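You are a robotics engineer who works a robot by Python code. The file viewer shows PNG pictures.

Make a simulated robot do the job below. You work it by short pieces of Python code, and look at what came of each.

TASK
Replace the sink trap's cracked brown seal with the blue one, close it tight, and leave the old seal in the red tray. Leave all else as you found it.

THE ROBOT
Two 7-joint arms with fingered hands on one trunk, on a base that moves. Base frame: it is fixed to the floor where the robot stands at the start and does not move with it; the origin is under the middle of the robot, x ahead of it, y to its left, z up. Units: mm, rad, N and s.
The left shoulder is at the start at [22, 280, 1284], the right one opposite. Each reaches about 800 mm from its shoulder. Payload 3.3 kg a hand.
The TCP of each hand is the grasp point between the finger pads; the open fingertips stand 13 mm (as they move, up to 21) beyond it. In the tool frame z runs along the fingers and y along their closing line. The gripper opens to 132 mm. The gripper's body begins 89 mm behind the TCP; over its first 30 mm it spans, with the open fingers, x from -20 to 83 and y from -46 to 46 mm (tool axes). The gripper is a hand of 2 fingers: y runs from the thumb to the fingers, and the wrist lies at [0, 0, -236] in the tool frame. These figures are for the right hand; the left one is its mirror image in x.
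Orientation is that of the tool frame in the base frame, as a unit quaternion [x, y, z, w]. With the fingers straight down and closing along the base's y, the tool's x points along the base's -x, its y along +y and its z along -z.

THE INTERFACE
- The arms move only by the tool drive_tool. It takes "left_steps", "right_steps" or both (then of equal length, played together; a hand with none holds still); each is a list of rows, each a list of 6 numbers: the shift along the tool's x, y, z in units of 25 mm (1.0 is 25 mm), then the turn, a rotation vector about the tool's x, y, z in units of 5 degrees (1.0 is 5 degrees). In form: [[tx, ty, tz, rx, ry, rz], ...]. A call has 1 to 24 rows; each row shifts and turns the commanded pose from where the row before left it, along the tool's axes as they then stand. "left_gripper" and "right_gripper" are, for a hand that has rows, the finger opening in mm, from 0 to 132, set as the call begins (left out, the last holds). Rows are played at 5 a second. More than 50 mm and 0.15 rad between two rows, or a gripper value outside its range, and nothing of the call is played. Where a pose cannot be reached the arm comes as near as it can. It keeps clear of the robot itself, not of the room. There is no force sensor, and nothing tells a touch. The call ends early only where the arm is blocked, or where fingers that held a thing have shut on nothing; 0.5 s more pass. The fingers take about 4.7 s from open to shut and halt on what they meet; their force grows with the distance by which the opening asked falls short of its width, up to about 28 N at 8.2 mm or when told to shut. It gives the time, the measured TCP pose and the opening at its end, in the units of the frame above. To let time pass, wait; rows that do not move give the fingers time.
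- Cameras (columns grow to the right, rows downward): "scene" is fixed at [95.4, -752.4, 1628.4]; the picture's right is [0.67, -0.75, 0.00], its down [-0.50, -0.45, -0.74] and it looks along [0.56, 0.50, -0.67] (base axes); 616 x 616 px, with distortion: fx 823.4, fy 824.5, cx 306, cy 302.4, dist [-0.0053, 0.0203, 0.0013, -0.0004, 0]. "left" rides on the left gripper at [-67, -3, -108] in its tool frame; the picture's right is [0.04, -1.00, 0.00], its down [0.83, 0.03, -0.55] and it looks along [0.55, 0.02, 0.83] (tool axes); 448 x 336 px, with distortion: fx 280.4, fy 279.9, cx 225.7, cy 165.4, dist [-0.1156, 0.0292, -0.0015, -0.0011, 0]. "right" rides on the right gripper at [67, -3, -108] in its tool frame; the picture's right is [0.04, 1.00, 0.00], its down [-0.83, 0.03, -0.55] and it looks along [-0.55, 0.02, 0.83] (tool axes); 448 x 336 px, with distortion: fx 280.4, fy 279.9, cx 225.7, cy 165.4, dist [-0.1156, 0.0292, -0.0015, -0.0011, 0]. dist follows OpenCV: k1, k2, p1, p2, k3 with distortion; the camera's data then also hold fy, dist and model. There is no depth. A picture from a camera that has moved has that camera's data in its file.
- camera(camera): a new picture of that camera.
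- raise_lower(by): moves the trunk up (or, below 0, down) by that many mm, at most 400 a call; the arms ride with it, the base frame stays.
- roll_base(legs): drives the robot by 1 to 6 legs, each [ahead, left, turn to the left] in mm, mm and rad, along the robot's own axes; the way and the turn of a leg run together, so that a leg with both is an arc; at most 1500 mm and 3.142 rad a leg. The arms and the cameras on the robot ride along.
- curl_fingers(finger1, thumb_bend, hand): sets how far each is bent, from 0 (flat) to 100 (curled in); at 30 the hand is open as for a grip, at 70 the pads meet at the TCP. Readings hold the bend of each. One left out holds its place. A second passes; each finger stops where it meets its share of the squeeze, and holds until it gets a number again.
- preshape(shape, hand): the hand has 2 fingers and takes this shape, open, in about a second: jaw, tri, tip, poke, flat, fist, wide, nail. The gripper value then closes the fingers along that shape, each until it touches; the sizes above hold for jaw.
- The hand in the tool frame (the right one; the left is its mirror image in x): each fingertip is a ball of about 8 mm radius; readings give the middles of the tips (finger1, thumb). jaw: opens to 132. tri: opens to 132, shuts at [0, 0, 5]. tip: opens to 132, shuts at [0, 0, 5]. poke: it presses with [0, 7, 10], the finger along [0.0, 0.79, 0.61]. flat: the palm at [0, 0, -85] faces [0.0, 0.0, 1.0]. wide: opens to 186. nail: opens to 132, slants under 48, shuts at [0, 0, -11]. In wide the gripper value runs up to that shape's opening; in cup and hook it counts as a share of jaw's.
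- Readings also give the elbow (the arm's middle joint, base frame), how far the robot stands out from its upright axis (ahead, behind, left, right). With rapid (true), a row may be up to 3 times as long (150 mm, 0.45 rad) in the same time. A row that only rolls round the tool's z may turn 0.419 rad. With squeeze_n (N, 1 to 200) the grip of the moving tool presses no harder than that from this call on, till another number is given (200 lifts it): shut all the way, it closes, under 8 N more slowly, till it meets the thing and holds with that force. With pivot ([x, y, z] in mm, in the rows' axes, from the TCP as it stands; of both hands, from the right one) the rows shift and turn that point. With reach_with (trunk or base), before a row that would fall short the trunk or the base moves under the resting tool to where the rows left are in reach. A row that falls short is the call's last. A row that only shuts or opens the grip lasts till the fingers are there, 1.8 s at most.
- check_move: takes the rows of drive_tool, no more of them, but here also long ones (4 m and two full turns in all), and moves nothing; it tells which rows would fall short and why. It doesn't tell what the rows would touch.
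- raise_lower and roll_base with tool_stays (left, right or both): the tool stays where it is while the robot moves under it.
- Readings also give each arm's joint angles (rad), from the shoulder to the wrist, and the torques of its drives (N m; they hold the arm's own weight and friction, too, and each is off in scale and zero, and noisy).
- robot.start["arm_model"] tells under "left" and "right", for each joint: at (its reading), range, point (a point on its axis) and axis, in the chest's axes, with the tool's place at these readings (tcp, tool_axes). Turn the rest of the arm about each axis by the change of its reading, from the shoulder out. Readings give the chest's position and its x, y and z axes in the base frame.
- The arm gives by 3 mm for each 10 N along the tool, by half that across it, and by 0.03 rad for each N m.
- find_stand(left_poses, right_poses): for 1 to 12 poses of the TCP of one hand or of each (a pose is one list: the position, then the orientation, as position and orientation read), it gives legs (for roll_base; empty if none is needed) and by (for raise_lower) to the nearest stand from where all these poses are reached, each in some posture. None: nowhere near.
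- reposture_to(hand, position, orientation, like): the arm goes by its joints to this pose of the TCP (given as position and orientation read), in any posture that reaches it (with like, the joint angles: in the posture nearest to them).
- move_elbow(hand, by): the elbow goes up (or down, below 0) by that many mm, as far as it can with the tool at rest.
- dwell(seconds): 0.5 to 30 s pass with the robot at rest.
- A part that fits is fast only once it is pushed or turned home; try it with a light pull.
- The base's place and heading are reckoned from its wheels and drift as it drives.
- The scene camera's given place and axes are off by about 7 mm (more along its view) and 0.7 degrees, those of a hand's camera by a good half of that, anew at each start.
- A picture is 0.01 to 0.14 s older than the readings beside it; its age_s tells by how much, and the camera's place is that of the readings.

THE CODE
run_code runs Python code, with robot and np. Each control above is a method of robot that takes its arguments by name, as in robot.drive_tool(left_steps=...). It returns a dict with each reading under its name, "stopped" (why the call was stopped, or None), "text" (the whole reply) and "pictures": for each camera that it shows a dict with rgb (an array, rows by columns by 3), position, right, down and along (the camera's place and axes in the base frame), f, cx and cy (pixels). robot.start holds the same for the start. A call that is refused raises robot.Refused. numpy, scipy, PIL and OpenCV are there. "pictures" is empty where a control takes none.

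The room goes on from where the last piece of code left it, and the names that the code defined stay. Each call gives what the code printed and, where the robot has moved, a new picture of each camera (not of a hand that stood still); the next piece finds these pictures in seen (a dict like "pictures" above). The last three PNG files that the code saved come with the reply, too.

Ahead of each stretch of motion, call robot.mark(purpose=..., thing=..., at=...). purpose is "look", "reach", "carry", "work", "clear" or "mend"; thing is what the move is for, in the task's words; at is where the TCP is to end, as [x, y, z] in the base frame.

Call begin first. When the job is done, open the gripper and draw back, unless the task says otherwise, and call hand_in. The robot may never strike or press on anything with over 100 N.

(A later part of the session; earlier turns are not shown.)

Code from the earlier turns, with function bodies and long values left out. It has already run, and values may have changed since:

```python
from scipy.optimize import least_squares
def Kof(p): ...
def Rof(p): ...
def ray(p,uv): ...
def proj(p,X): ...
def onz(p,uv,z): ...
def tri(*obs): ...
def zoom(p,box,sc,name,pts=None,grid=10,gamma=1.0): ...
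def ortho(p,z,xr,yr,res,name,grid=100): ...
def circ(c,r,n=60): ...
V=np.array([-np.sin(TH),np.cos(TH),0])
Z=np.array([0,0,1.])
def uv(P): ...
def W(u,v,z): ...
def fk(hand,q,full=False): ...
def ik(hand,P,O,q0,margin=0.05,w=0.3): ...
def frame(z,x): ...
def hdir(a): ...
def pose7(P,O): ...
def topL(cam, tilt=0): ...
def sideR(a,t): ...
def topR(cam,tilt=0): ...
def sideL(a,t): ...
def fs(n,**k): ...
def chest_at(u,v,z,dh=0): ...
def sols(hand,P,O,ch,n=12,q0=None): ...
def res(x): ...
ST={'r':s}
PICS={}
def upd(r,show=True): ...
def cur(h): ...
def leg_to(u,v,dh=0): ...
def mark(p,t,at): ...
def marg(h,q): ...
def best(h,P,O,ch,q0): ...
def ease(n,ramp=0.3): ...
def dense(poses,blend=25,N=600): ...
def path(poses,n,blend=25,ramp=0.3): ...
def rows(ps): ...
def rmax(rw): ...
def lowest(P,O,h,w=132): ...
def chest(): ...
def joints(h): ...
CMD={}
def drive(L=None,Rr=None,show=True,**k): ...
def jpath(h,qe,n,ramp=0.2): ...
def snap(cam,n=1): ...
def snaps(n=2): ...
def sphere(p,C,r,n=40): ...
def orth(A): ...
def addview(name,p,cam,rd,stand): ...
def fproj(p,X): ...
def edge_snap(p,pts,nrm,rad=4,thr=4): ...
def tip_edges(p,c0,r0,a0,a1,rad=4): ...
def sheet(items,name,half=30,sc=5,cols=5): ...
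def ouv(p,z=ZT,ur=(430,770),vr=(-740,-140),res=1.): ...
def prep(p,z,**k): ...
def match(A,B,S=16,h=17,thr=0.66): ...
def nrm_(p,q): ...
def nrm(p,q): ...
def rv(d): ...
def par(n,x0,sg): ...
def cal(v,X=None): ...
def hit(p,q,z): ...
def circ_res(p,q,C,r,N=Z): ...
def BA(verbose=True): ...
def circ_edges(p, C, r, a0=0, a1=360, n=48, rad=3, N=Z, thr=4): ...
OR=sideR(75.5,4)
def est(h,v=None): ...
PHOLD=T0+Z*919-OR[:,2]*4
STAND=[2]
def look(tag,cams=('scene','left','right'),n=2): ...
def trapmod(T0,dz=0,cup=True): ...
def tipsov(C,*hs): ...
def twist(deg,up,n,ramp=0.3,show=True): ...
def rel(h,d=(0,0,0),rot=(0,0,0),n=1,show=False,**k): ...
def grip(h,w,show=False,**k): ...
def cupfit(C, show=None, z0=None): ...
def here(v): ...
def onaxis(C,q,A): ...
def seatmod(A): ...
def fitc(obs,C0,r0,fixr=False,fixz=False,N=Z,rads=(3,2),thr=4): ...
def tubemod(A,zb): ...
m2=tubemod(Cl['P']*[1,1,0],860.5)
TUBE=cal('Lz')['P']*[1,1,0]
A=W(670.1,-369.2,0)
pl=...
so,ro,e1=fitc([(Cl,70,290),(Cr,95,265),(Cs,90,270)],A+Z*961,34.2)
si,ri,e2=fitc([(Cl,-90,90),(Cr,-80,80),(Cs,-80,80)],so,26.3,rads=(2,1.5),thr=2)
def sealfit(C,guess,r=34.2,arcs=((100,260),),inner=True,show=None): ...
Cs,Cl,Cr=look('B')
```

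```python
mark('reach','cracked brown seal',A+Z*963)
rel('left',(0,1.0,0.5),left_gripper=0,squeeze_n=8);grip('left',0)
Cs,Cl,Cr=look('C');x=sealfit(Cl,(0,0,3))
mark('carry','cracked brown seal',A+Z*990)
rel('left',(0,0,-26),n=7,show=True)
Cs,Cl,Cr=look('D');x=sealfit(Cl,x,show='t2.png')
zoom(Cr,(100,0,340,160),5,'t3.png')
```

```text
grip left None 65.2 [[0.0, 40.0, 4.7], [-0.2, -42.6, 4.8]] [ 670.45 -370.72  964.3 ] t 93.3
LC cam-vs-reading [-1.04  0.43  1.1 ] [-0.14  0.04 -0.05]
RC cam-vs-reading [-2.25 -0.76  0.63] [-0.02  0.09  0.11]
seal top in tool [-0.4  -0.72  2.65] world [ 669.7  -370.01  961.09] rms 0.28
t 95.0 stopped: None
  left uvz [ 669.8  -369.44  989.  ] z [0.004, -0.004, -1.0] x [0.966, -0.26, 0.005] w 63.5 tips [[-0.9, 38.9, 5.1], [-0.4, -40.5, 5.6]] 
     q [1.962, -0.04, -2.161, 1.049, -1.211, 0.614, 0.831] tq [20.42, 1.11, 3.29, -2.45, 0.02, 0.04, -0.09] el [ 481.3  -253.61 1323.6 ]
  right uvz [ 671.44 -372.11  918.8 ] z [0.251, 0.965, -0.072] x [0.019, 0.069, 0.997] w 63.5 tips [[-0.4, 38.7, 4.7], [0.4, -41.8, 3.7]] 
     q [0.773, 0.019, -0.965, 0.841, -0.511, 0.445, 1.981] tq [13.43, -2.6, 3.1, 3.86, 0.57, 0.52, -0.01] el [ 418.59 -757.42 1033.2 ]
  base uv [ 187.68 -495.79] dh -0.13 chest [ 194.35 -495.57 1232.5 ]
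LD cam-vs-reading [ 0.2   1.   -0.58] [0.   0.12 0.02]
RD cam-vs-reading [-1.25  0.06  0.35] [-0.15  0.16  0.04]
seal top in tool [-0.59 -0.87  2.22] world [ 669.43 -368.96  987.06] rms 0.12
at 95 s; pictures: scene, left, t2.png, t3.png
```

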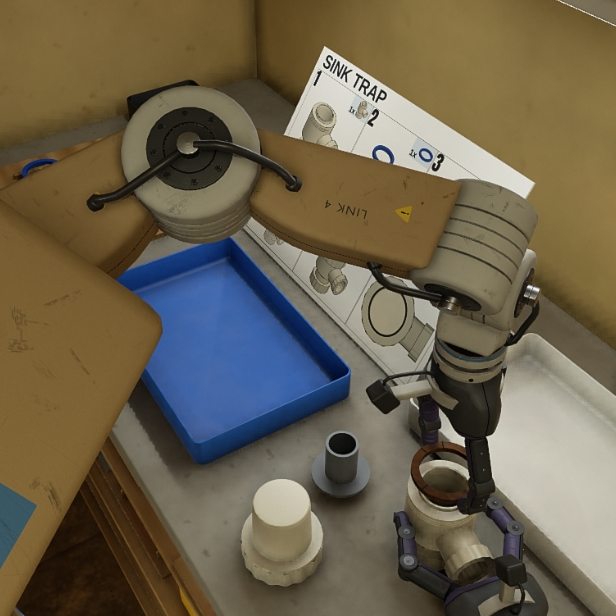

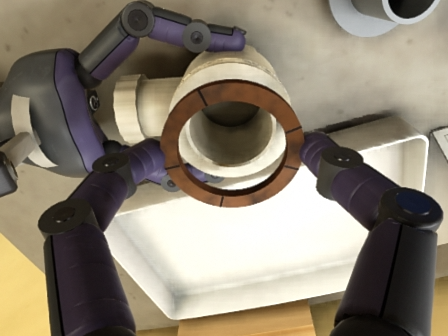

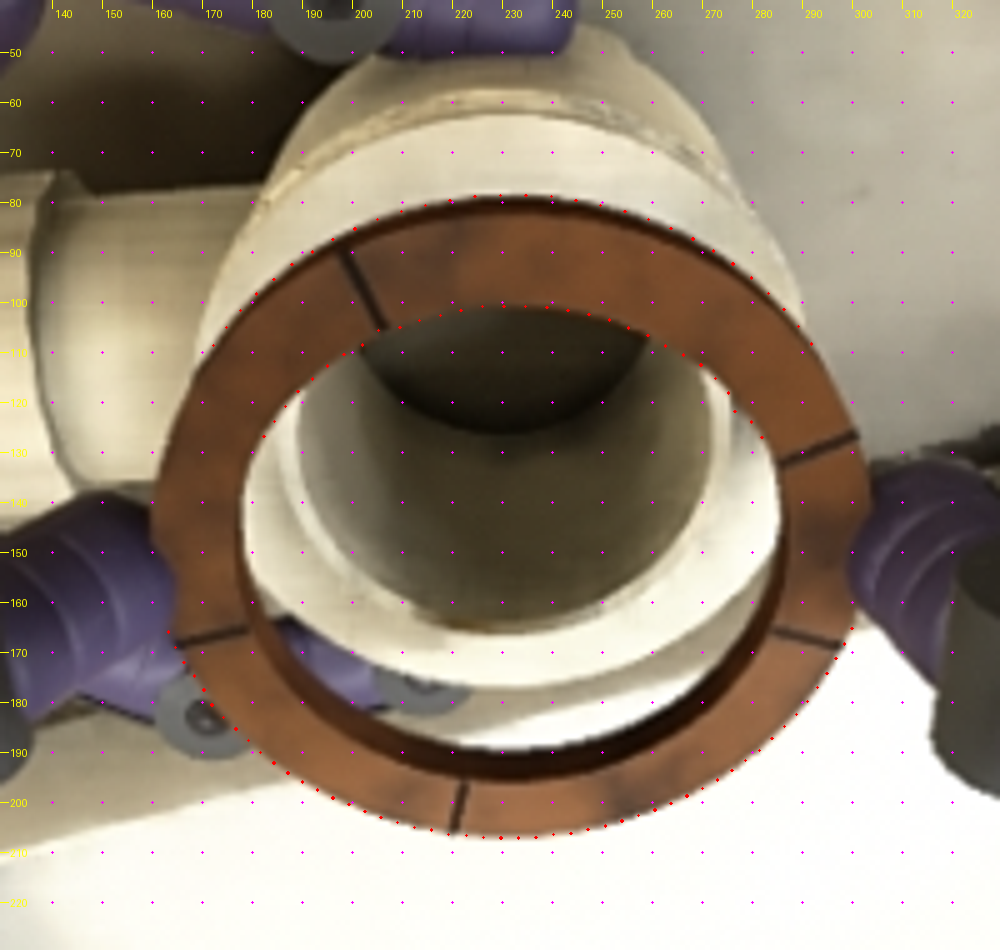

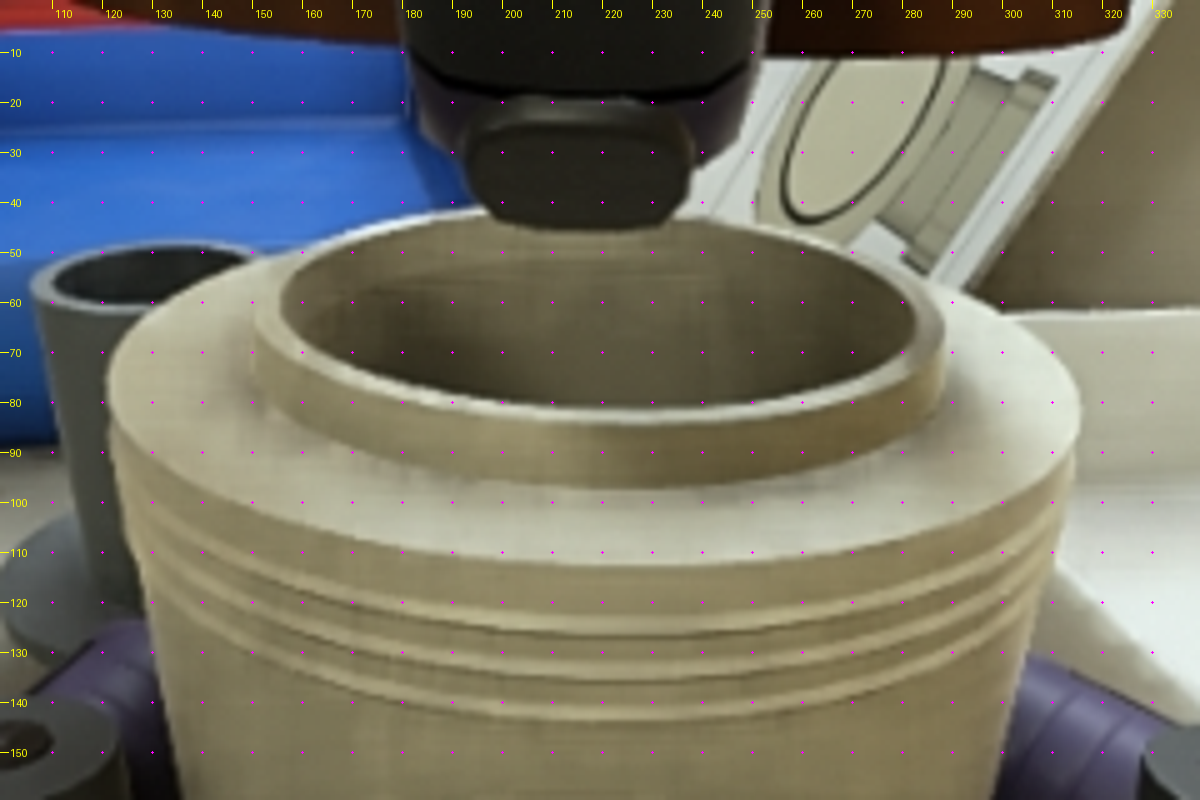

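```python
SB=cal('SB');S00=cal('S0')
g=onz(SB,(42.5,169.8),880)
for z_ in(874,878,882,886):
    fitc([(SB,100,260)],onz(SB,(42.5,169.8),z_),34.2,fixz=True,rads=(2,1.5))
Sa=cal(dict(PICS['a']['scene'],cam='scene'))
zoom(SB,(0,140,90,210),12,'t.png');zoom(Sa,(10,190,130,290),9,'t2.png');zoom(S00,(50,150,230,270),7,'t3.png')
ch=chest_at(186,-145,1234)
print([best('left',P,topL(180),ch,joints('left')) for P in(W(560,510,882),W(560,510,960),W(590,345,880))],[best('right',PHOLD-OR[:,2]*k,OR,ch,joints('right')) for k in(0,30,60)])
for q,el in sols('right',PHOLD-OR[:,2]*30,OR,ch,3,joints('right')):print(q,el)
```

```text
fit [568.17 540.17 874.  ] r 34.46 rms 0.05 [60]
fit [566.67 533.57 878.  ] r 34.27 rms 0.05 [60]
fit [565.17 526.97 882.  ] r 34.09 rms 0.05 [60]
fit [563.67 520.38 886.  ] r 33.91 rms 0.05 [60]
[0.15, -1, 0.3] [0.3, 0.3, 0.3]
[ 0.92  0.73 -1.31  0.7  -0.56  1.32  2.08] [ 397.84 -596.31 1096.77]
[ 1.03  0.28  1.33  0.2   0.94 -1.96 -1.45] [ 442.37 -530.04 1097.74]
[ 1.04  0.54 -1.48  0.3  -0.94  1.55  1.7 ] [ 435.32 -547.85 1101.03]
at 95 s; pictures: t.png, t2.png, t3.png
```

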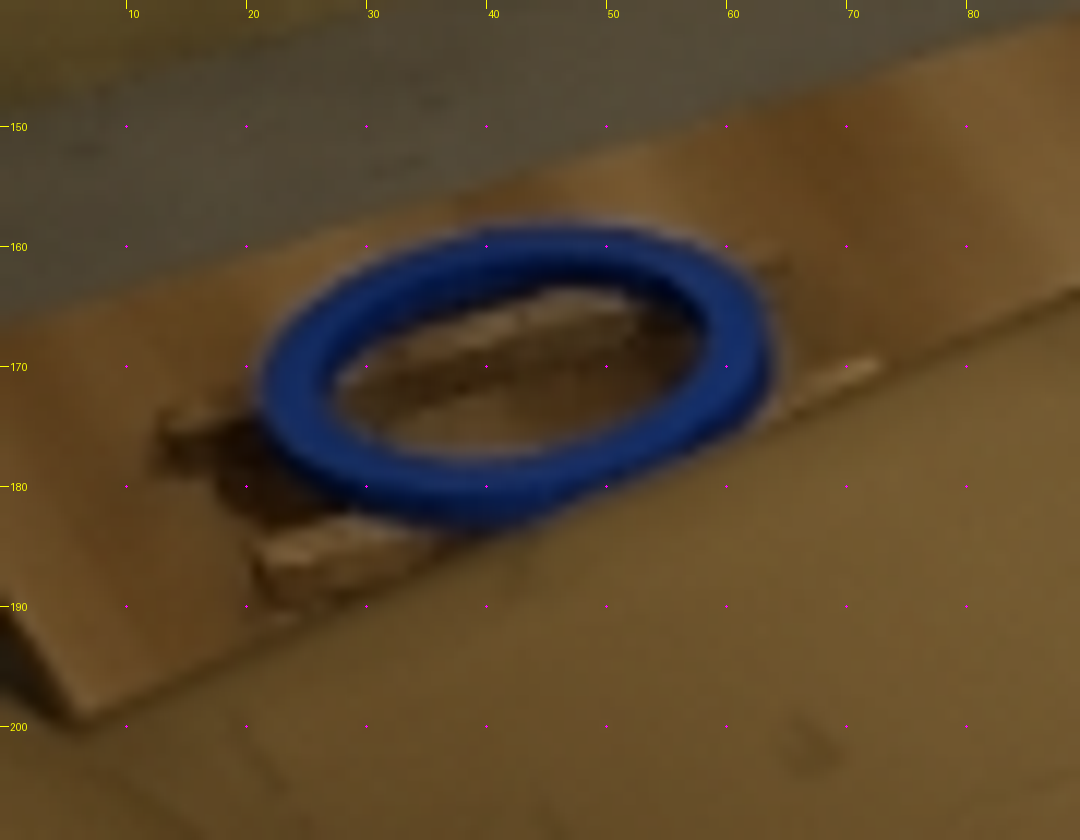

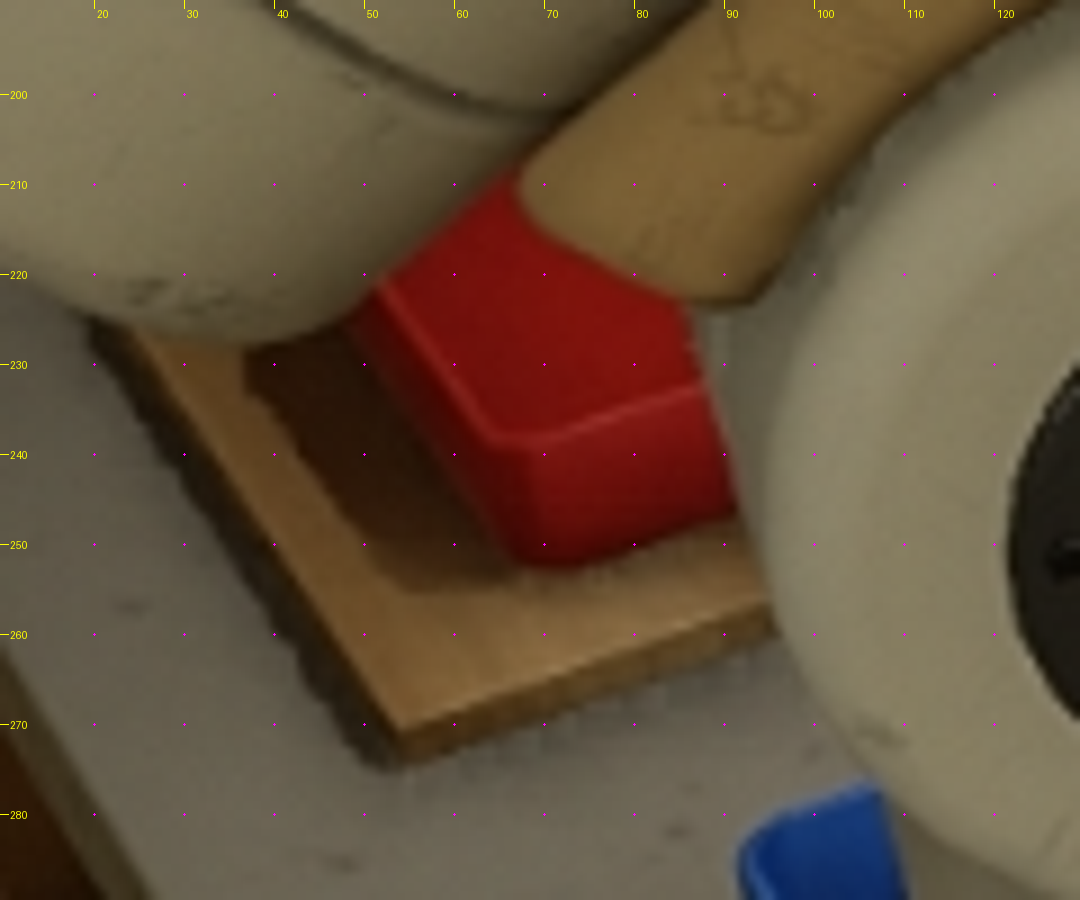

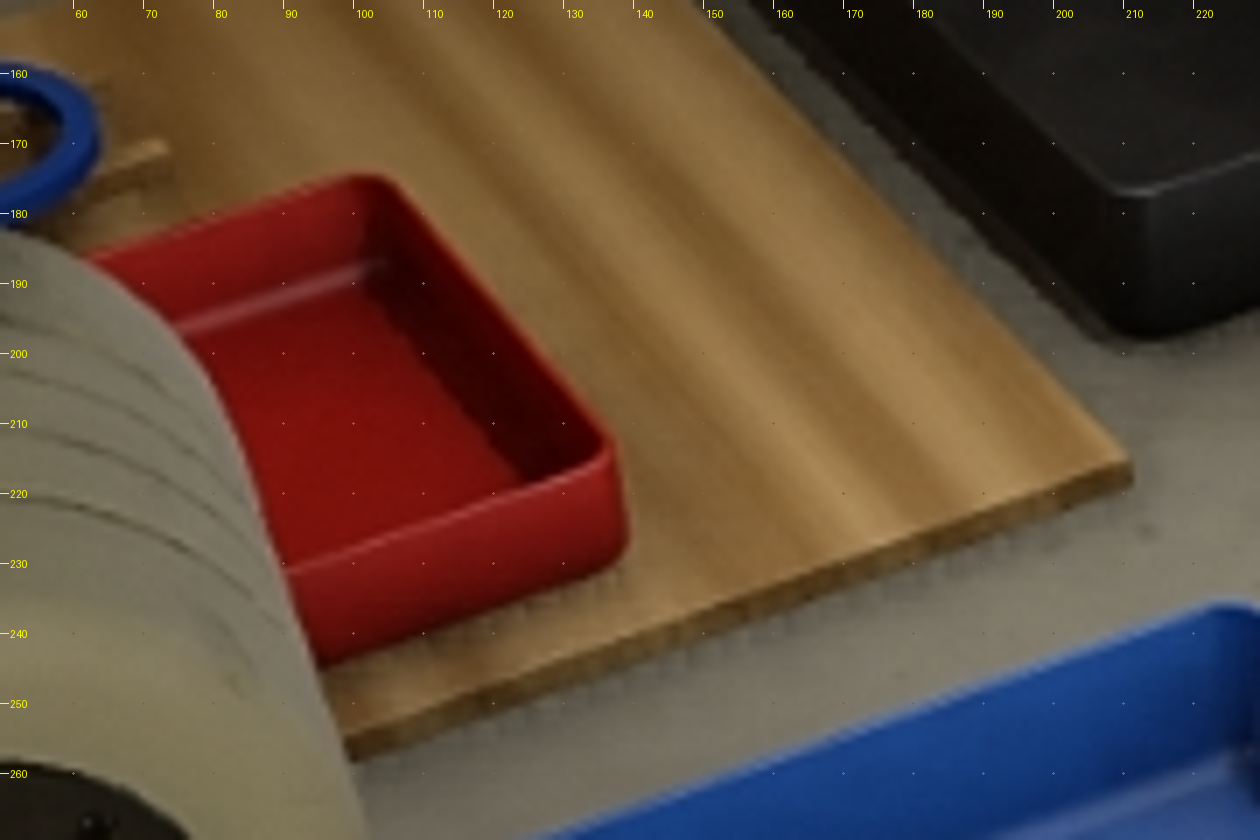

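```python
print('red rim',[uv(onz(S00,q,896)) for q in[(103.5,173),(138.5,214),(65,240)]],'foot',[uv(onz(S00,q,868.5)) for q in[(141,229),(68,254.5)]])
print('wall',[uv(onz(S00,q,860.5)) for q in[(40,140),(256,77)]],'card',[uv(onz(S00,q,860.5)) for q in[(407.5,394),(242,228)]])
pl=path([CMD['left'],(W(640,-250,995),topL(170)),(W(578,-40,975),topL(180))],16,blend=60)
pr=path([CMD['right'],(PHOLD+Z*105-hdir(75.5)*25,OR)],10);pr=[pr[0]]*6+pr
print(robot.check_move(left_steps=rows(pl),right_steps=rows(pr))['text'][:200])
mark('clear','sink trap body',pr[-1][0])
grip('right',96)
look('E',('right','scene'))
mark('carry','cracked brown seal',pl[-1][0])
r=drive(L=pl,Rr=pr)
Cs,Cl,Cr=look('F')
```

```text
red rim [array([639.72, 438.45, 896.  ]), array([639.54, 301.36, 896.  ]), array([521.43, 299.11, 896.  ])] foot [array([639.35, 300.14, 868.5 ]), array([521.11, 300.13, 868.5 ])]
wall [array([603.31, 659.08, 860.5 ]), array([1060.68,  665.1 ,  860.5 ])] card [array([ 777.7 , -189.08,  860.5 ]), array([777.45, 227.52, 860.5 ])]
every row is in reach
left fingertips at the last pose, as now bent (base frame): [[539.0, -224.0, 969.0], [560.0, -147.0, 969.0]]
right fingertips at the last pose, as now bent (base frame): [[577.0,
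grip right None 90.9 [[-0.3, 55.7, 5.6], [0.0, -56.9, 4.2]] [ 671.44 -372.11  918.7 ] t 96.6
RE cam-vs-reading [-1.27  0.02  0.34] [-0.08  0.11  0.  ]
t 100.9 stopped: None
  left uvz [578.24 -39.07 973.6 ] z [0.004, -0.001, -1.0] x [1.0, 0.0, 0.004] w 63.5 tips [[-0.9, 38.9, 5.1], [-0.4, -40.5, 5.6]] 
     q [2.169, 0.949, -2.32, 1.604, -1.295, 0.312, 0.578] tq [14.48, -4.87, 5.15, -0.84, 0.11, -0.06, -0.02] el [ 370.71    8.31 1323.7 ]
  right uvz [ 664.09 -393.61 1022.5 ] z [0.249, 0.966, -0.072] x [0.021, 0.069, 0.997] w 90.9 tips [[-0.3, 55.7, 5.6], [0.0, -56.9, 4.2]] 
     q [0.78, 0.202, -0.855, 1.365, -0.588, 0.148, 2.241] tq [13.86, -1.57, 4.44, 4.18, 1.01, 0.6, -0.04] el [ 419.65 -814.55 1039.6 ]
  base uv [ 187.68 -495.79] dh -0.13 chest [ 193.68 -494.61 1232.8 ]
LF cam-vs-reading [-0.21  0.83  0.95] [ 0.04 -0.03 -0.07]
RF cam-vs-reading [-1.14  1.53 -0.33] [-0.13  0.05 -0.02]
at 101 s; pictures: scene, right, left
```

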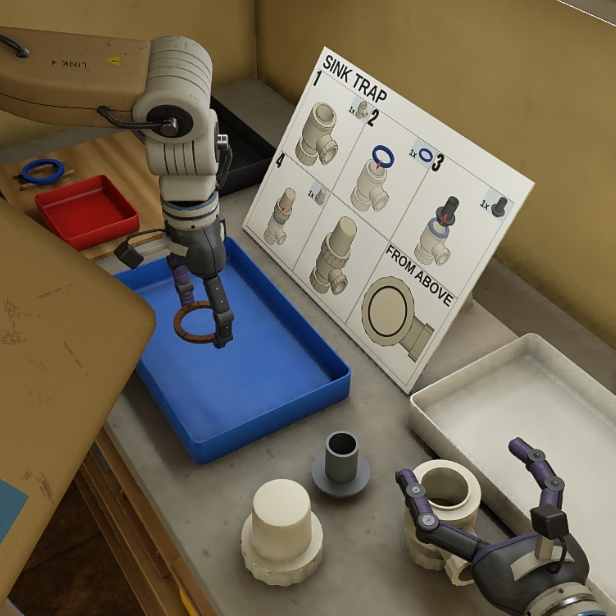

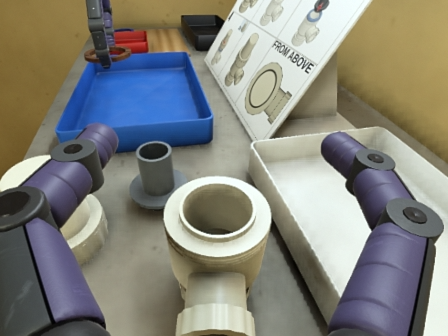

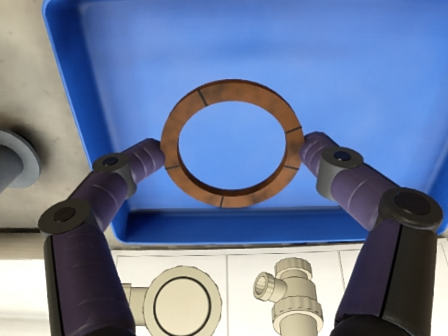

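```python
mark('carry','cracked brown seal',W(578,369,974))
r=upd(robot.roll_base(legs=[leg_to(186,-88,0)]))
STAND[0]=3
Cs,Cl,Cr=look('G')
def rect(u0,u1,v0,v1,z,n=15):
    t=np.linspace(0,1,n);return np.array([W(u0+(u1-u0)*k,v,z) for k in t for v in(v0,v1)]+[W(u,v0+(v1-v0)*k,z) for k in t for u in(u0,u1)])
m2=np.vstack([rect(521,640,300,438,896),circ(W(565,526,882.5),34.2)])
zoom(Cl,(100,0,448,230),4,'t2.png',proj(Cl,m2))
```

```text
t 103.9 stopped: None
  left uvz [578.85 374.13 973.6 ] z [0.004, -0.003, -1.0] x [1.0, -0.002, 0.004] w 63.5 tips [[-0.9, 38.9, 5.1], [-0.4, -40.5, 5.6]] 
     q [2.169, 0.949, -2.32, 1.602, -1.295, 0.314, 0.576] tq [15.25, -4.62, 5.26, -0.88, 0.03, -0.05, -0.03] el [ 374.61  420.84 1320.8 ]
  right uvz [ 664.54   19.45 1023.9 ] z [0.253, 0.965, -0.07] x [0.019, 0.067, 0.998] w 90.9 tips [[-0.3, 55.7, 5.6], [0.0, -56.9, 4.2]] 
     q [0.782, 0.202, -0.855, 1.363, -0.588, 0.148, 2.241] tq [13.49, -0.96, 4.51, 4.49, 1.01, 0.63, -0.01] el [ 419.55 -399.46 1040.4 ]
  base uv [181.66 -83.71] dh -0.19 chest [ 192.85  -79.1  1234.6 ]
LG cam-vs-reading [0.28 0.43 0.54] [-0.01  0.12 -0.04]
RG cam-vs-reading [-1.75 -0.84  0.1 ] [-0.06 -0.1   0.16]
at 104 s; pictures: scene, right, left, t2.png
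```

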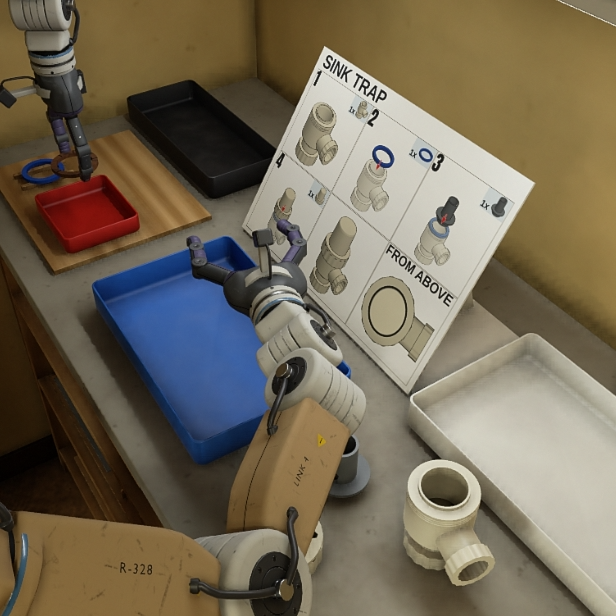

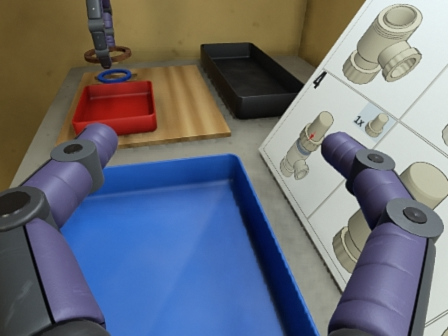

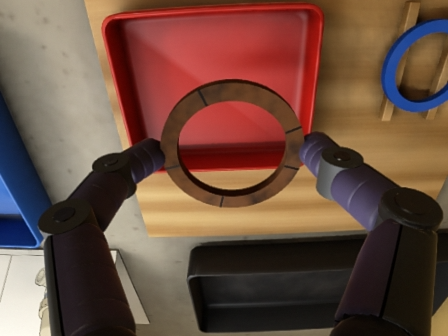

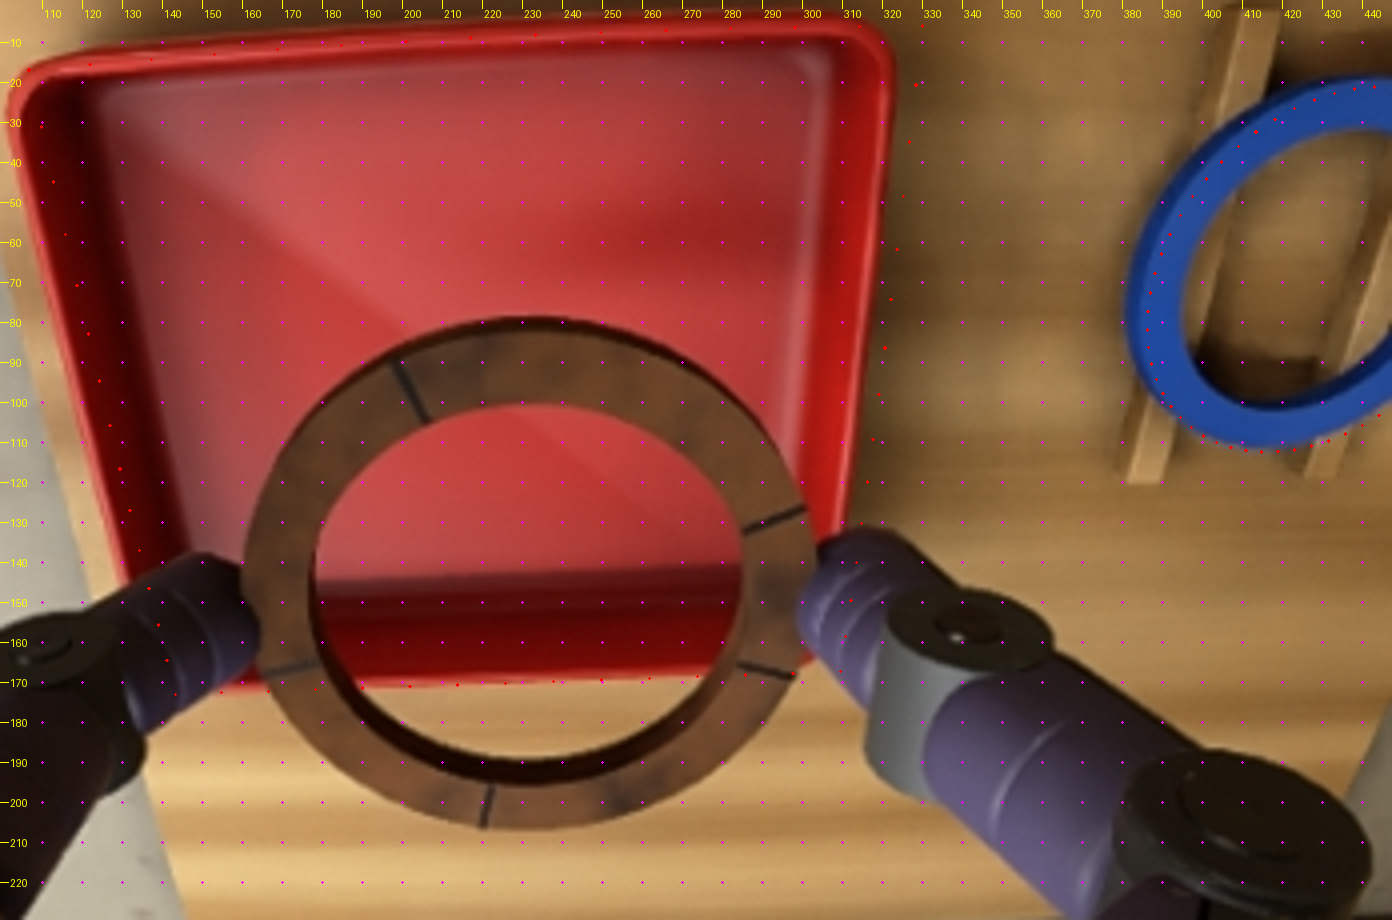

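```python
def ontool(C,q,x=0):
    o,d=ray(C,q);o=C['O'].T@(o-C['P']);d=C['O'].T@d;return o+d*(x-o[0])/d[0]
print([ontool(Cl,q,-10) for q in[(342,157),(363,160),(112,162),(92,166),(410,203),(63,215)]])
CA=cal('LA');print([ontool(CA,q,-10) for q in[(357,157),(378,160),(97,163),(76,167)]])
print([uv(onz(Cl,q,896)) for q in[(104,40),(128,140),(321.5,40),(312.5,120),(230,5),(230,170)]])
CB=cal('LB');CrB=cal('RB')
def onplane(C,q,P0,N): o,d=ray(C,q);return o+d*((P0-o)@N)/(d@N)
Cg=cal('Lf');Rg=cal('Rf')
print('side view',[Rg['O'].T@(onplane(Cg,q,Rg['P']+Rg['O'][:,0]*x_,Rg['O'][:,0])-Rg['P']) for q,x_ in[((182,14),10),((169.5,14),10),((160.5,53),3),((173,45),0)]])
```

```text
[array([-10.  , -44.77, -19.19]), array([-10.  , -52.34, -21.93]), array([-10.  ,  48.51, -16.81]), array([-10.  ,  56.21, -19.34]), array([-10.  , -57.44, -48.06]), array([-10.  ,  54.4 , -48.39])]
[array([-10.  , -50.82, -19.59]), array([-10.  , -58.36, -22.32]), array([-10.  ,  54.91, -17.16]), array([-10.  ,  63.07, -19.68])]
[array([534.47, 294.81, 896.  ]), array([608.3 , 294.31, 896.  ]), array([541.02, 434.81, 896.  ]), array([597.39, 435.1 , 896.  ]), array([519.08, 376.85, 896.  ]), array([639.8 , 372.36, 896.  ])]
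side view [array([ 10.  ,  59.52, -15.56]), array([ 10.  ,  64.57, -10.23]), array([ 3.  , 53.63, 13.5 ]), array([ 0.  , 51.37,  4.68])]
at 104 s; pictures: none, as the robot has not moved
```

```python
RT=W(579.5,366,0);BS=W(565,523,0)
pl=path([here('LG'),(RT+Z*930,topL(180)),(RT+Z*889,topL(180))],8,blend=30,ramp=0.4)
mark('carry','cracked brown seal',pl[-1][0])
r=drive(L=pl)
look('H',('left','right'),1)
mark('clear','cracked brown seal',RT+Z*935)
grip('left',80)
look('I',('left',),1)
pl=path([CMD['left'],(RT+Z*945,topL(180)),(BS+Z*945,topL(180)),(BS+Z*908,topL(180))],14,blend=28)
t2=robot.check_move(left_steps=rows(pl+[(BS+Z*884,topL(180))]))['text'];print(t2)
if t2.startswith('every'):
    mark('reach','blue seal',pl[-1][0]);r=drive(L=pl)
    Cs,Cl,Cr=look('J')
    x=sealfit(Cl,Cl['O'].T@(BS+Z*882.5-Cl['P']),arcs=((75,285),),show='t2.png')
```

```text
t 105.8 stopped: None
  left uvz [580.6  367.15 890.8 ] z [0.0, -0.002, -1.0] x [1.0, -0.002, 0.0] w 63.5 tips [[-0.9, 38.9, 5.1], [-0.4, -40.5, 5.6]] 
     q [1.864, 0.963, -2.196, 1.559, -1.173, 0.161, 0.581] tq [15.64, -1.75, 4.91, -0.37, 0.14, -0.07, -0.02] el [ 392.77  422.54 1271.3 ]
  right uvz [ 664.     19.93 1022.4 ] z [0.253, 0.965, -0.072] x [0.021, 0.069, 0.997] w 90.9 tips [[-0.3, 55.7, 5.6], [0.0, -56.9, 4.2]] 
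     q [0.78, 0.202, -0.857, 1.363, -0.588, 0.148, 2.239] tq [13.71, -1.71, 4.47, 4.24, 1.01, 0.62, -0.03] el [ 419.55 -399.46 1040.4 ]
  base uv [181.62 -83.93] dh -0.19 chest [ 193.16  -80.67 1234.1 ]
LH cam-vs-reading [-2.44  1.36  0.49] [0.04 0.08 0.03]
RH cam-vs-reading [ 0.26  0.85 -1.25] [-0.19  0.09  0.04]
grip left None 79.5 [[0.3, 48.0, 4.7], [0.1, -48.7, 5.3]] [578.69 364.57 889.7 ] t 106.8
LI cam-vs-reading [-0.02 -1.32  0.51] [-0.06 -0.04  0.05]
every row is in reach
left fingertips at the last pose, as now bent (base frame): [[668.0, 315.0, 880.0], [693.0, 409.0, 880.0]]
t 109.9 stopped: None
  left uvz [565.34 522.93 908.1 ] z [0.0, -0.002, -1.0] x [1.0, -0.002, 0.0] w 79.6 tips [[0.3, 48.0, 4.7], [0.1, -48.7, 5.3]] 
     q [1.862, 1.026, -2.3, 0.965, -1.23, 0.394, -0.044] tq [15.02, -3.01, 3.89, -1.25, 0.14, -0.1, -0.01] el [ 377.06  432.66 1265.1 ]
  right uvz [ 663.87   20.   1022.5 ] z [0.256, 0.964, -0.071] x [0.02, 0.068, 0.997] w 90.9 tips [[-0.3, 55.7, 5.6], [0.0, -56.9, 4.2]] 
     q [0.78, 0.204, -0.855, 1.365, -0.588, 0.15, 2.239] tq [13.87, -1.56, 4.4, 4.08, 1.05, 0.63, -0.04] el [ 421.81 -403.31 1038.5 ]
  base uv [181.62 -83.93] dh -0.19 chest [ 193.18  -80.35 1235.2 ]
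LJ cam-vs-reading [-0.44  0.77  0.13] [-0.1   0.04 -0.05]
RJ cam-vs-reading [ 0.25  0.81 -1.17] [0.   0.01 0.06]
seal top in tool [-1.61 -2.33 26.29] world [563.52 524.8  881.74] rms 0.2
at 110 s; pictures: scene, left, t2.png
```

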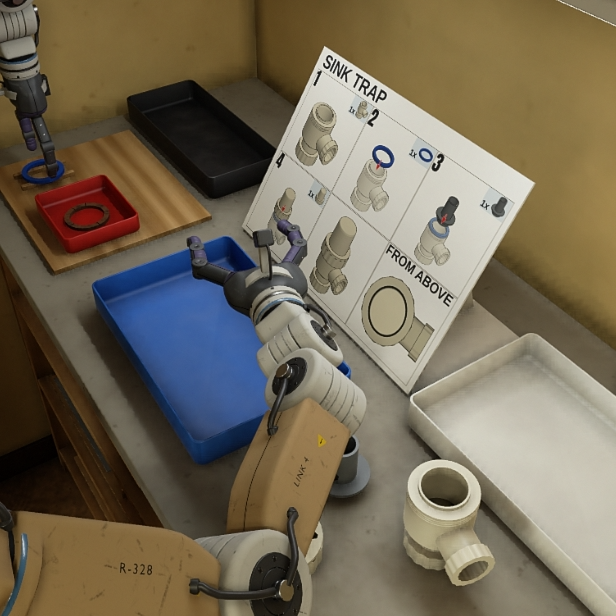

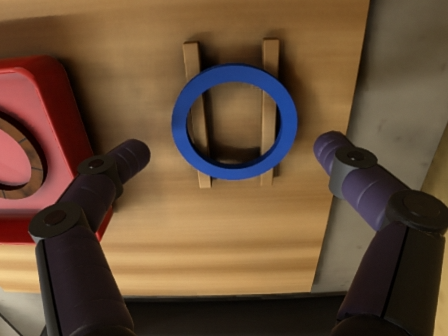

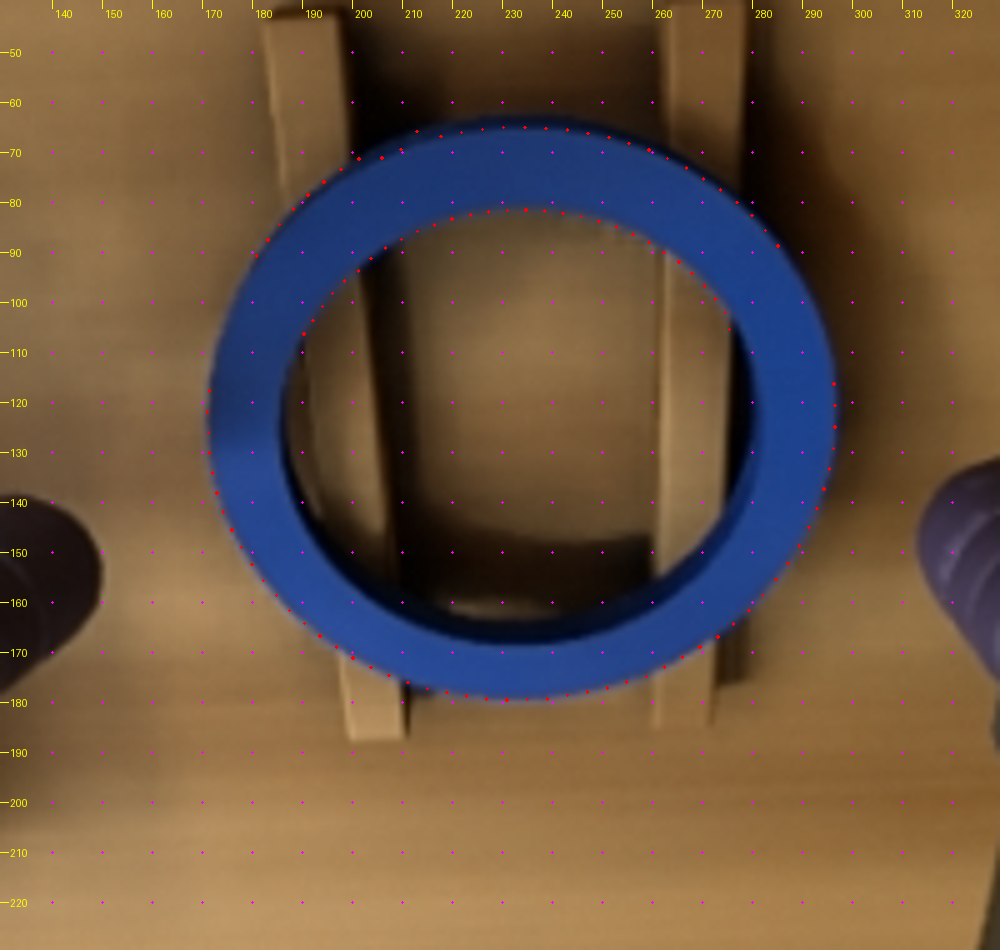

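```python
def ringfit(C,guess,outer=((-60,60),(105,255)),inner=((0,360),),tilt=False,show=None,rads=(3,1.5)):
    x=np.r_[guess,0,0].astype(float);Pt,Ot=C['P'],C['O']
    a=C['rgb'].astype(float);b=np.clip((a[...,2]-a[...,0]),0,255);Cb=dict(C,rgb=np.repeat(b[...,None],3,2))
    N=lambda y:rv(Ot@np.r_[y[3:5],0])@Z
    for rad in rads:
        c0=Pt+Ot@x[:3];eo=np.vstack([circ_edges(C,c0,34.2,a0,a1,40,rad,N(x)) for a0,a1 in outer]);ei=np.vstack([circ_edges(C,c0,26.3,a0,a1,60,rad,N(x)) for a0,a1 in inner])
        rr=least_squares(lambda y:np.r_[circ_res(C,eo,Pt+Ot@y[:3],34.2,N(y)),circ_res(C,ei,Pt+Ot@y[:3],26.3,N(y)),y[3:]*(0.1 if tilt else 1e3)],x,loss='soft_l1',f_scale=.3);x=rr.x
    print('ring top in tool',x,'world',uv(Pt+Ot@x[:3]),'rms',np.median(np.abs(rr.fun)).round(2))
    if show: zoom(C,(130,40,330,230),5,show,np.vstack([eo,ei]))
    return x
x=ringfit(Cl,x,outer=((0,360),));ringfit(Cl,x[:3],outer=((0,360),),tilt=True)
fitc([(Cl,0,360),(cal('LG'),-10,60)],Cl['P']+Cl['O']@x[:3],26.3);fitc([(Cl,0,360),(cal('LG'),-60,60)],Cl['P']+Cl['O']@x[:3],26.3)
mark('reach','blue seal',Cl['P']+Cl['O']@x[:3]+Z*3)
rel('left',(x[0]+0.3,x[1]+0.5,x[2]-3.2),n=5)
Cs,Cl,Cr=look('K');x=ringfit(Cl,(0,0,3),rads=(5,3,1.5),show='t2.png');print(ST['r']['left_joint torques'])
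```

```text
ring top in tool [-2.05 -2.43 25.81  0.   -0.  ] world [563.08 524.9  882.22] rms 0.08
ring top in tool [-2.09 -2.43 25.67  0.01 -0.22] world [563.04 524.9  882.35] rms 0.08
fit [563.44 524.89 881.66] r 26.36 rms 0.3 [59, 60]
fit [563.48 524.89 881.75] r 26.3 rms 0.46 [59, 60]
LK cam-vs-reading [-0.31 -0.5   0.65] [0.   0.02 0.13]
RK cam-vs-reading [ 0.28  0.84 -1.24] [-0.17 -0.04  0.11]
ring top in tool [-0.46 -0.07  1.92  0.   -0.  ] world [563.56 524.9  884.16] rms 0.08
[14.27, -2.56, 3.67, -1.72, 0.17, 0.02, -0.03]
at 111 s; pictures: scene, left, t2.png
```

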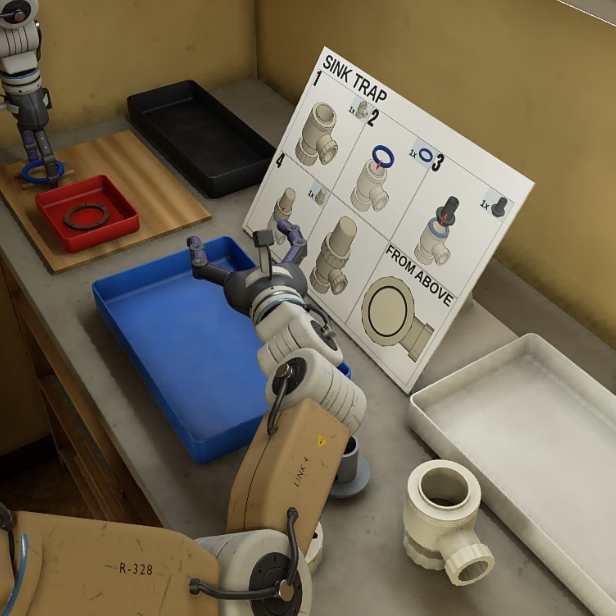

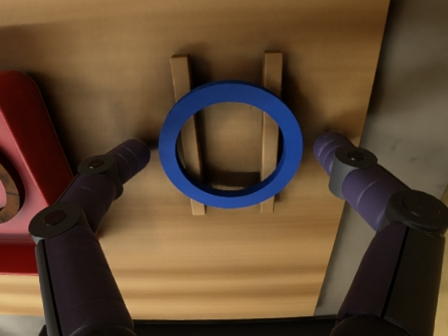

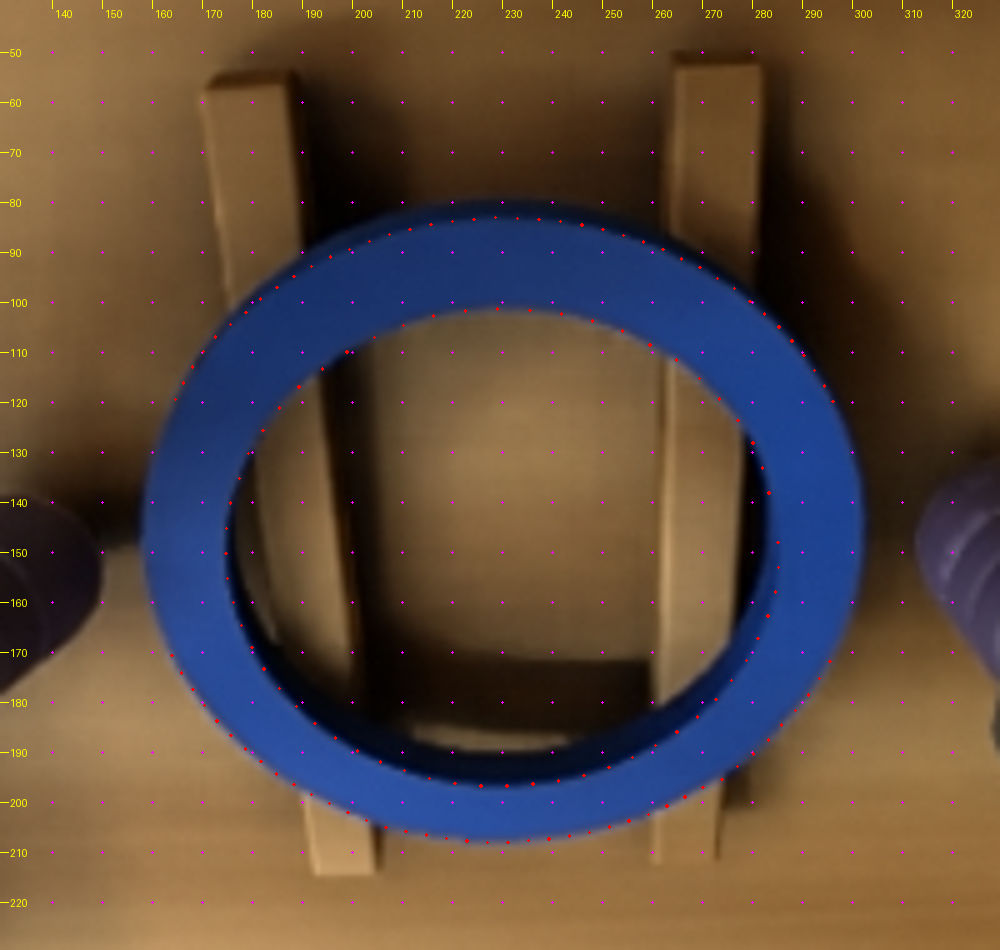

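```python
mark('reach','blue seal',BS+Z*887)
rel('left',(0,0,-1.6),left_gripper=0,squeeze_n=8);grip('left',0)
Cl,=look('L',('left',));x=ringfit(Cl,(0,0,3.5),tilt=True)
P0=CMD['left'][0]
pl=path([CMD['left'],(P0+Z*55,topL(180)),(W(585,400,975),topL(177)),(W(620,200,1010),topL(170))],18,blend=35)
if abs(x[0])<2 and abs(x[2]-3.5)<2 and ST['r']['left_grip_width']>55:
    mark('carry','blue seal',pl[-1][0]);r=drive(L=pl)
    Cs,Cl,Cr=look('M');x=ringfit(Cl,x[:3],tilt=True,show='t2.png')
```

```text
grip left None 63.8 [[-0.3, 38.4, 5.4], [-0.7, -40.6, 5.1]] [565.45 524.82 886.7 ] t 112.8
LL cam-vs-reading [-1.61  0.51 -0.63] [-0.04  0.    0.02]
ring top in tool [-1.03 -1.03  3.21  0.17  0.  ] world [563.62 525.59 883.81] rms 0.08
t 117.4 stopped: None
  left uvz [ 619.76  199.59 1010.2 ] z [-0.002, 0.004, -1.0] x [0.985, -0.17, -0.003] w 63.4 tips [[-0.3, 38.4, 5.4], [-0.7, -40.6, 5.1]] 
     q [2.084, 0.518, -2.089, 1.583, -1.311, 0.419, 0.84] tq [18.08, -0.7, 4.88, -1.29, 0.1, -0.05, -0.04] el [ 449.78  318.15 1349.4 ]
  right uvz [ 663.98   19.61 1022.5 ] z [0.253, 0.965, -0.07] x [0.019, 0.067, 0.998] w 90.9 tips [[-0.3, 55.7, 5.6], [0.0, -56.9, 4.2]] 
     q [0.78, 0.202, -0.855, 1.367, -0.588, 0.147, 2.241] tq [13.81, -1.66, 4.37, 4.3, 1.03, 0.59, -0.03] el [ 420.16 -399.82 1039.2 ]
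  base uv [181.62 -83.93] dh -0.19 chest [ 192.91  -81.25 1233.5 ]
LM cam-vs-reading [ 0.26  1.35 -1.  ] [-0.04  0.08 -0.03]
RM cam-vs-reading [ 0.21  0.83 -1.21] [-0.17 -0.02  0.12]
ring top in tool [-1.37 -0.88  2.9  -0.09 -0.3 ] world [ 618.57  200.01 1007.8 ] rms 0.1
at 117 s; pictures: scene, left, t2.png
```

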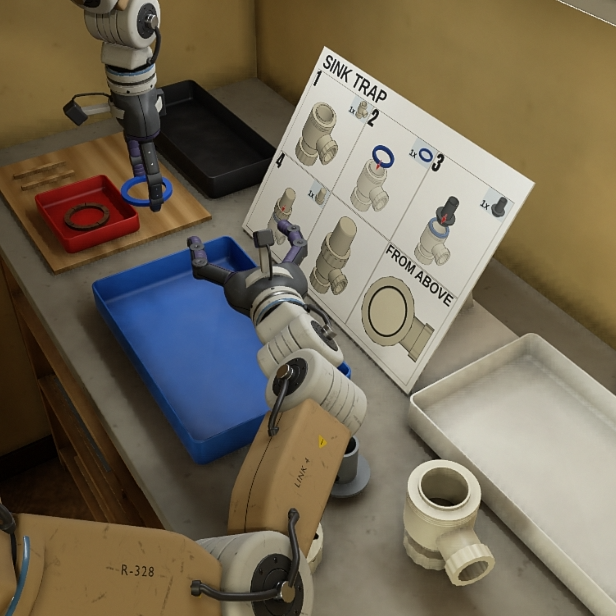

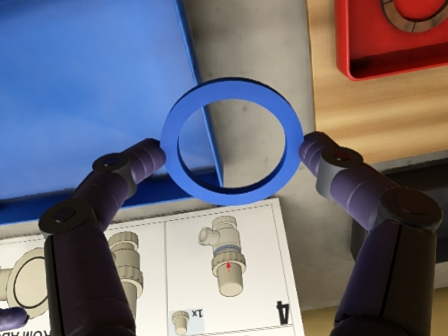

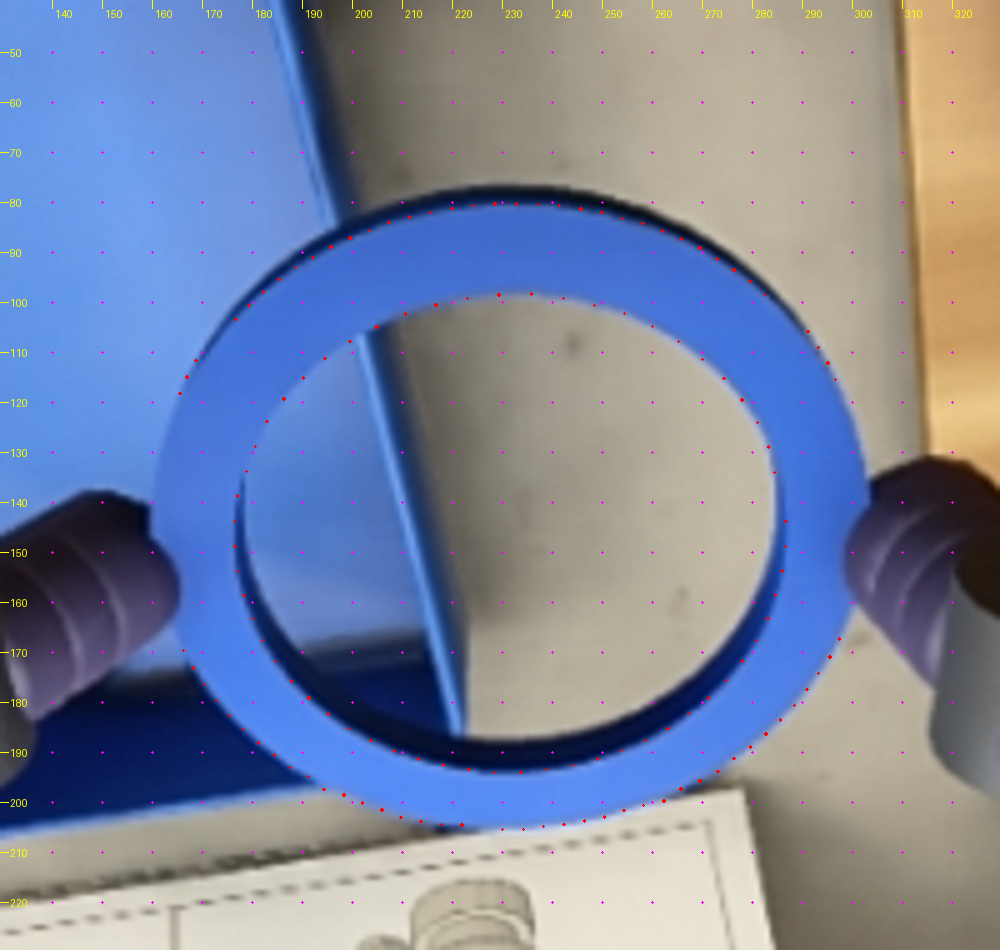

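```python
mark('carry','blue seal',W(620,-214,1010))
r=upd(robot.roll_base(legs=[[0.5,-414,0.0]]))
STAND[0]=4
Cs,Cl,Cr=look('N');x=ringfit(Cl,x[:3],tilt=True)
def bodymod(A): return np.vstack([circ(A+Z*z,r) for z,r in[(959,23.5),(959,25.5),(955,35.7)]])
def bodyfit(Cs_,A,rads=(4,2),fixz=False,bore=(0,360),rim=(0,360)):
    x=np.array(A,float)
    for rad in rads:
        es=[(C,circ_edges(C,x+Z*959,23.5,*bore,60,rad),circ_edges(C,x+Z*955,35.7,*rim,60,rad)) for C in Cs_]
        rr=least_squares(lambda y:np.concatenate([np.r_[circ_res(C,a,y+Z*959,23.5),circ_res(C,b,y+Z*955,35.7)] for C,a,b in es]+[[fixz*100*(y[2]-A[2])]]),x,loss='cauchy',f_scale=.4);x=rr.x
    print('body',[C['name'] for C in Cs_],uv(x),'rms',np.median(np.abs(rr.fun)).round(2));return x
bodyfit([cal('RF')],A);bodyfit([cal('RE')],A);bodyfit([cal('RD')],A)
A2=bodyfit([Cr],A,rads=(8,4,2))
zoom(Cr,(140,140,300,300),6,'t3.png',proj(Cr,bodymod(A2)))
```

```text
t 119.8 stopped: None
  left uvz [ 621.55 -213.29 1010.8 ] z [-0.002, 0.006, -1.0] x [0.985, -0.17, -0.003] w 63.4 tips [[-0.3, 38.4, 5.4], [-0.7, -40.6, 5.1]] 
     q [2.084, 0.52, -2.091, 1.581, -1.311, 0.419, 0.838] tq [17.78, -0.49, 4.66, -1.57, 0.05, -0.02, -0.06] el [ 450.76  -92.88 1347.6 ]
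  right uvz [ 662.77 -396.03 1022.7 ] z [0.253, 0.965, -0.066] x [0.019, 0.063, 0.998] w 90.9 tips [[-0.3, 55.7, 5.6], [0.0, -56.9, 4.2]] 
     q [0.782, 0.199, -0.857, 1.365, -0.588, 0.145, 2.241] tq [14.11, -2.43, 4.3, 4.29, 1.03, 0.57, -0.03] el [ 421.01 -813.05 1038.2 ]
  base uv [ 184.32 -493.26] dh -0.19 chest [ 193.24 -496.49 1234.1 ]
LN cam-vs-reading [-1.53  1.61  0.34] [ 0.04 -0.01 -0.04]
RN cam-vs-reading [-0.23  1.92  0.84] [-0.09 -0.12  0.05]
ring top in tool [-1.23 -0.88  3.17  0.12 -0.01] world [ 619.59 -212.86 1007.47] rms 0.09
body ['RF'] [ 670.5  -369.65   -0.31] rms 0.39
body ['RE'] [ 671.11 -369.91   -0.31] rms 0.35
body ['RD'] [ 670.77 -370.3    -0.35] rms 0.37
body ['RN'] [ 671.65 -370.57    0.1 ] rms 0.32
at 120 s; pictures: scene, right, left, t3.png
```

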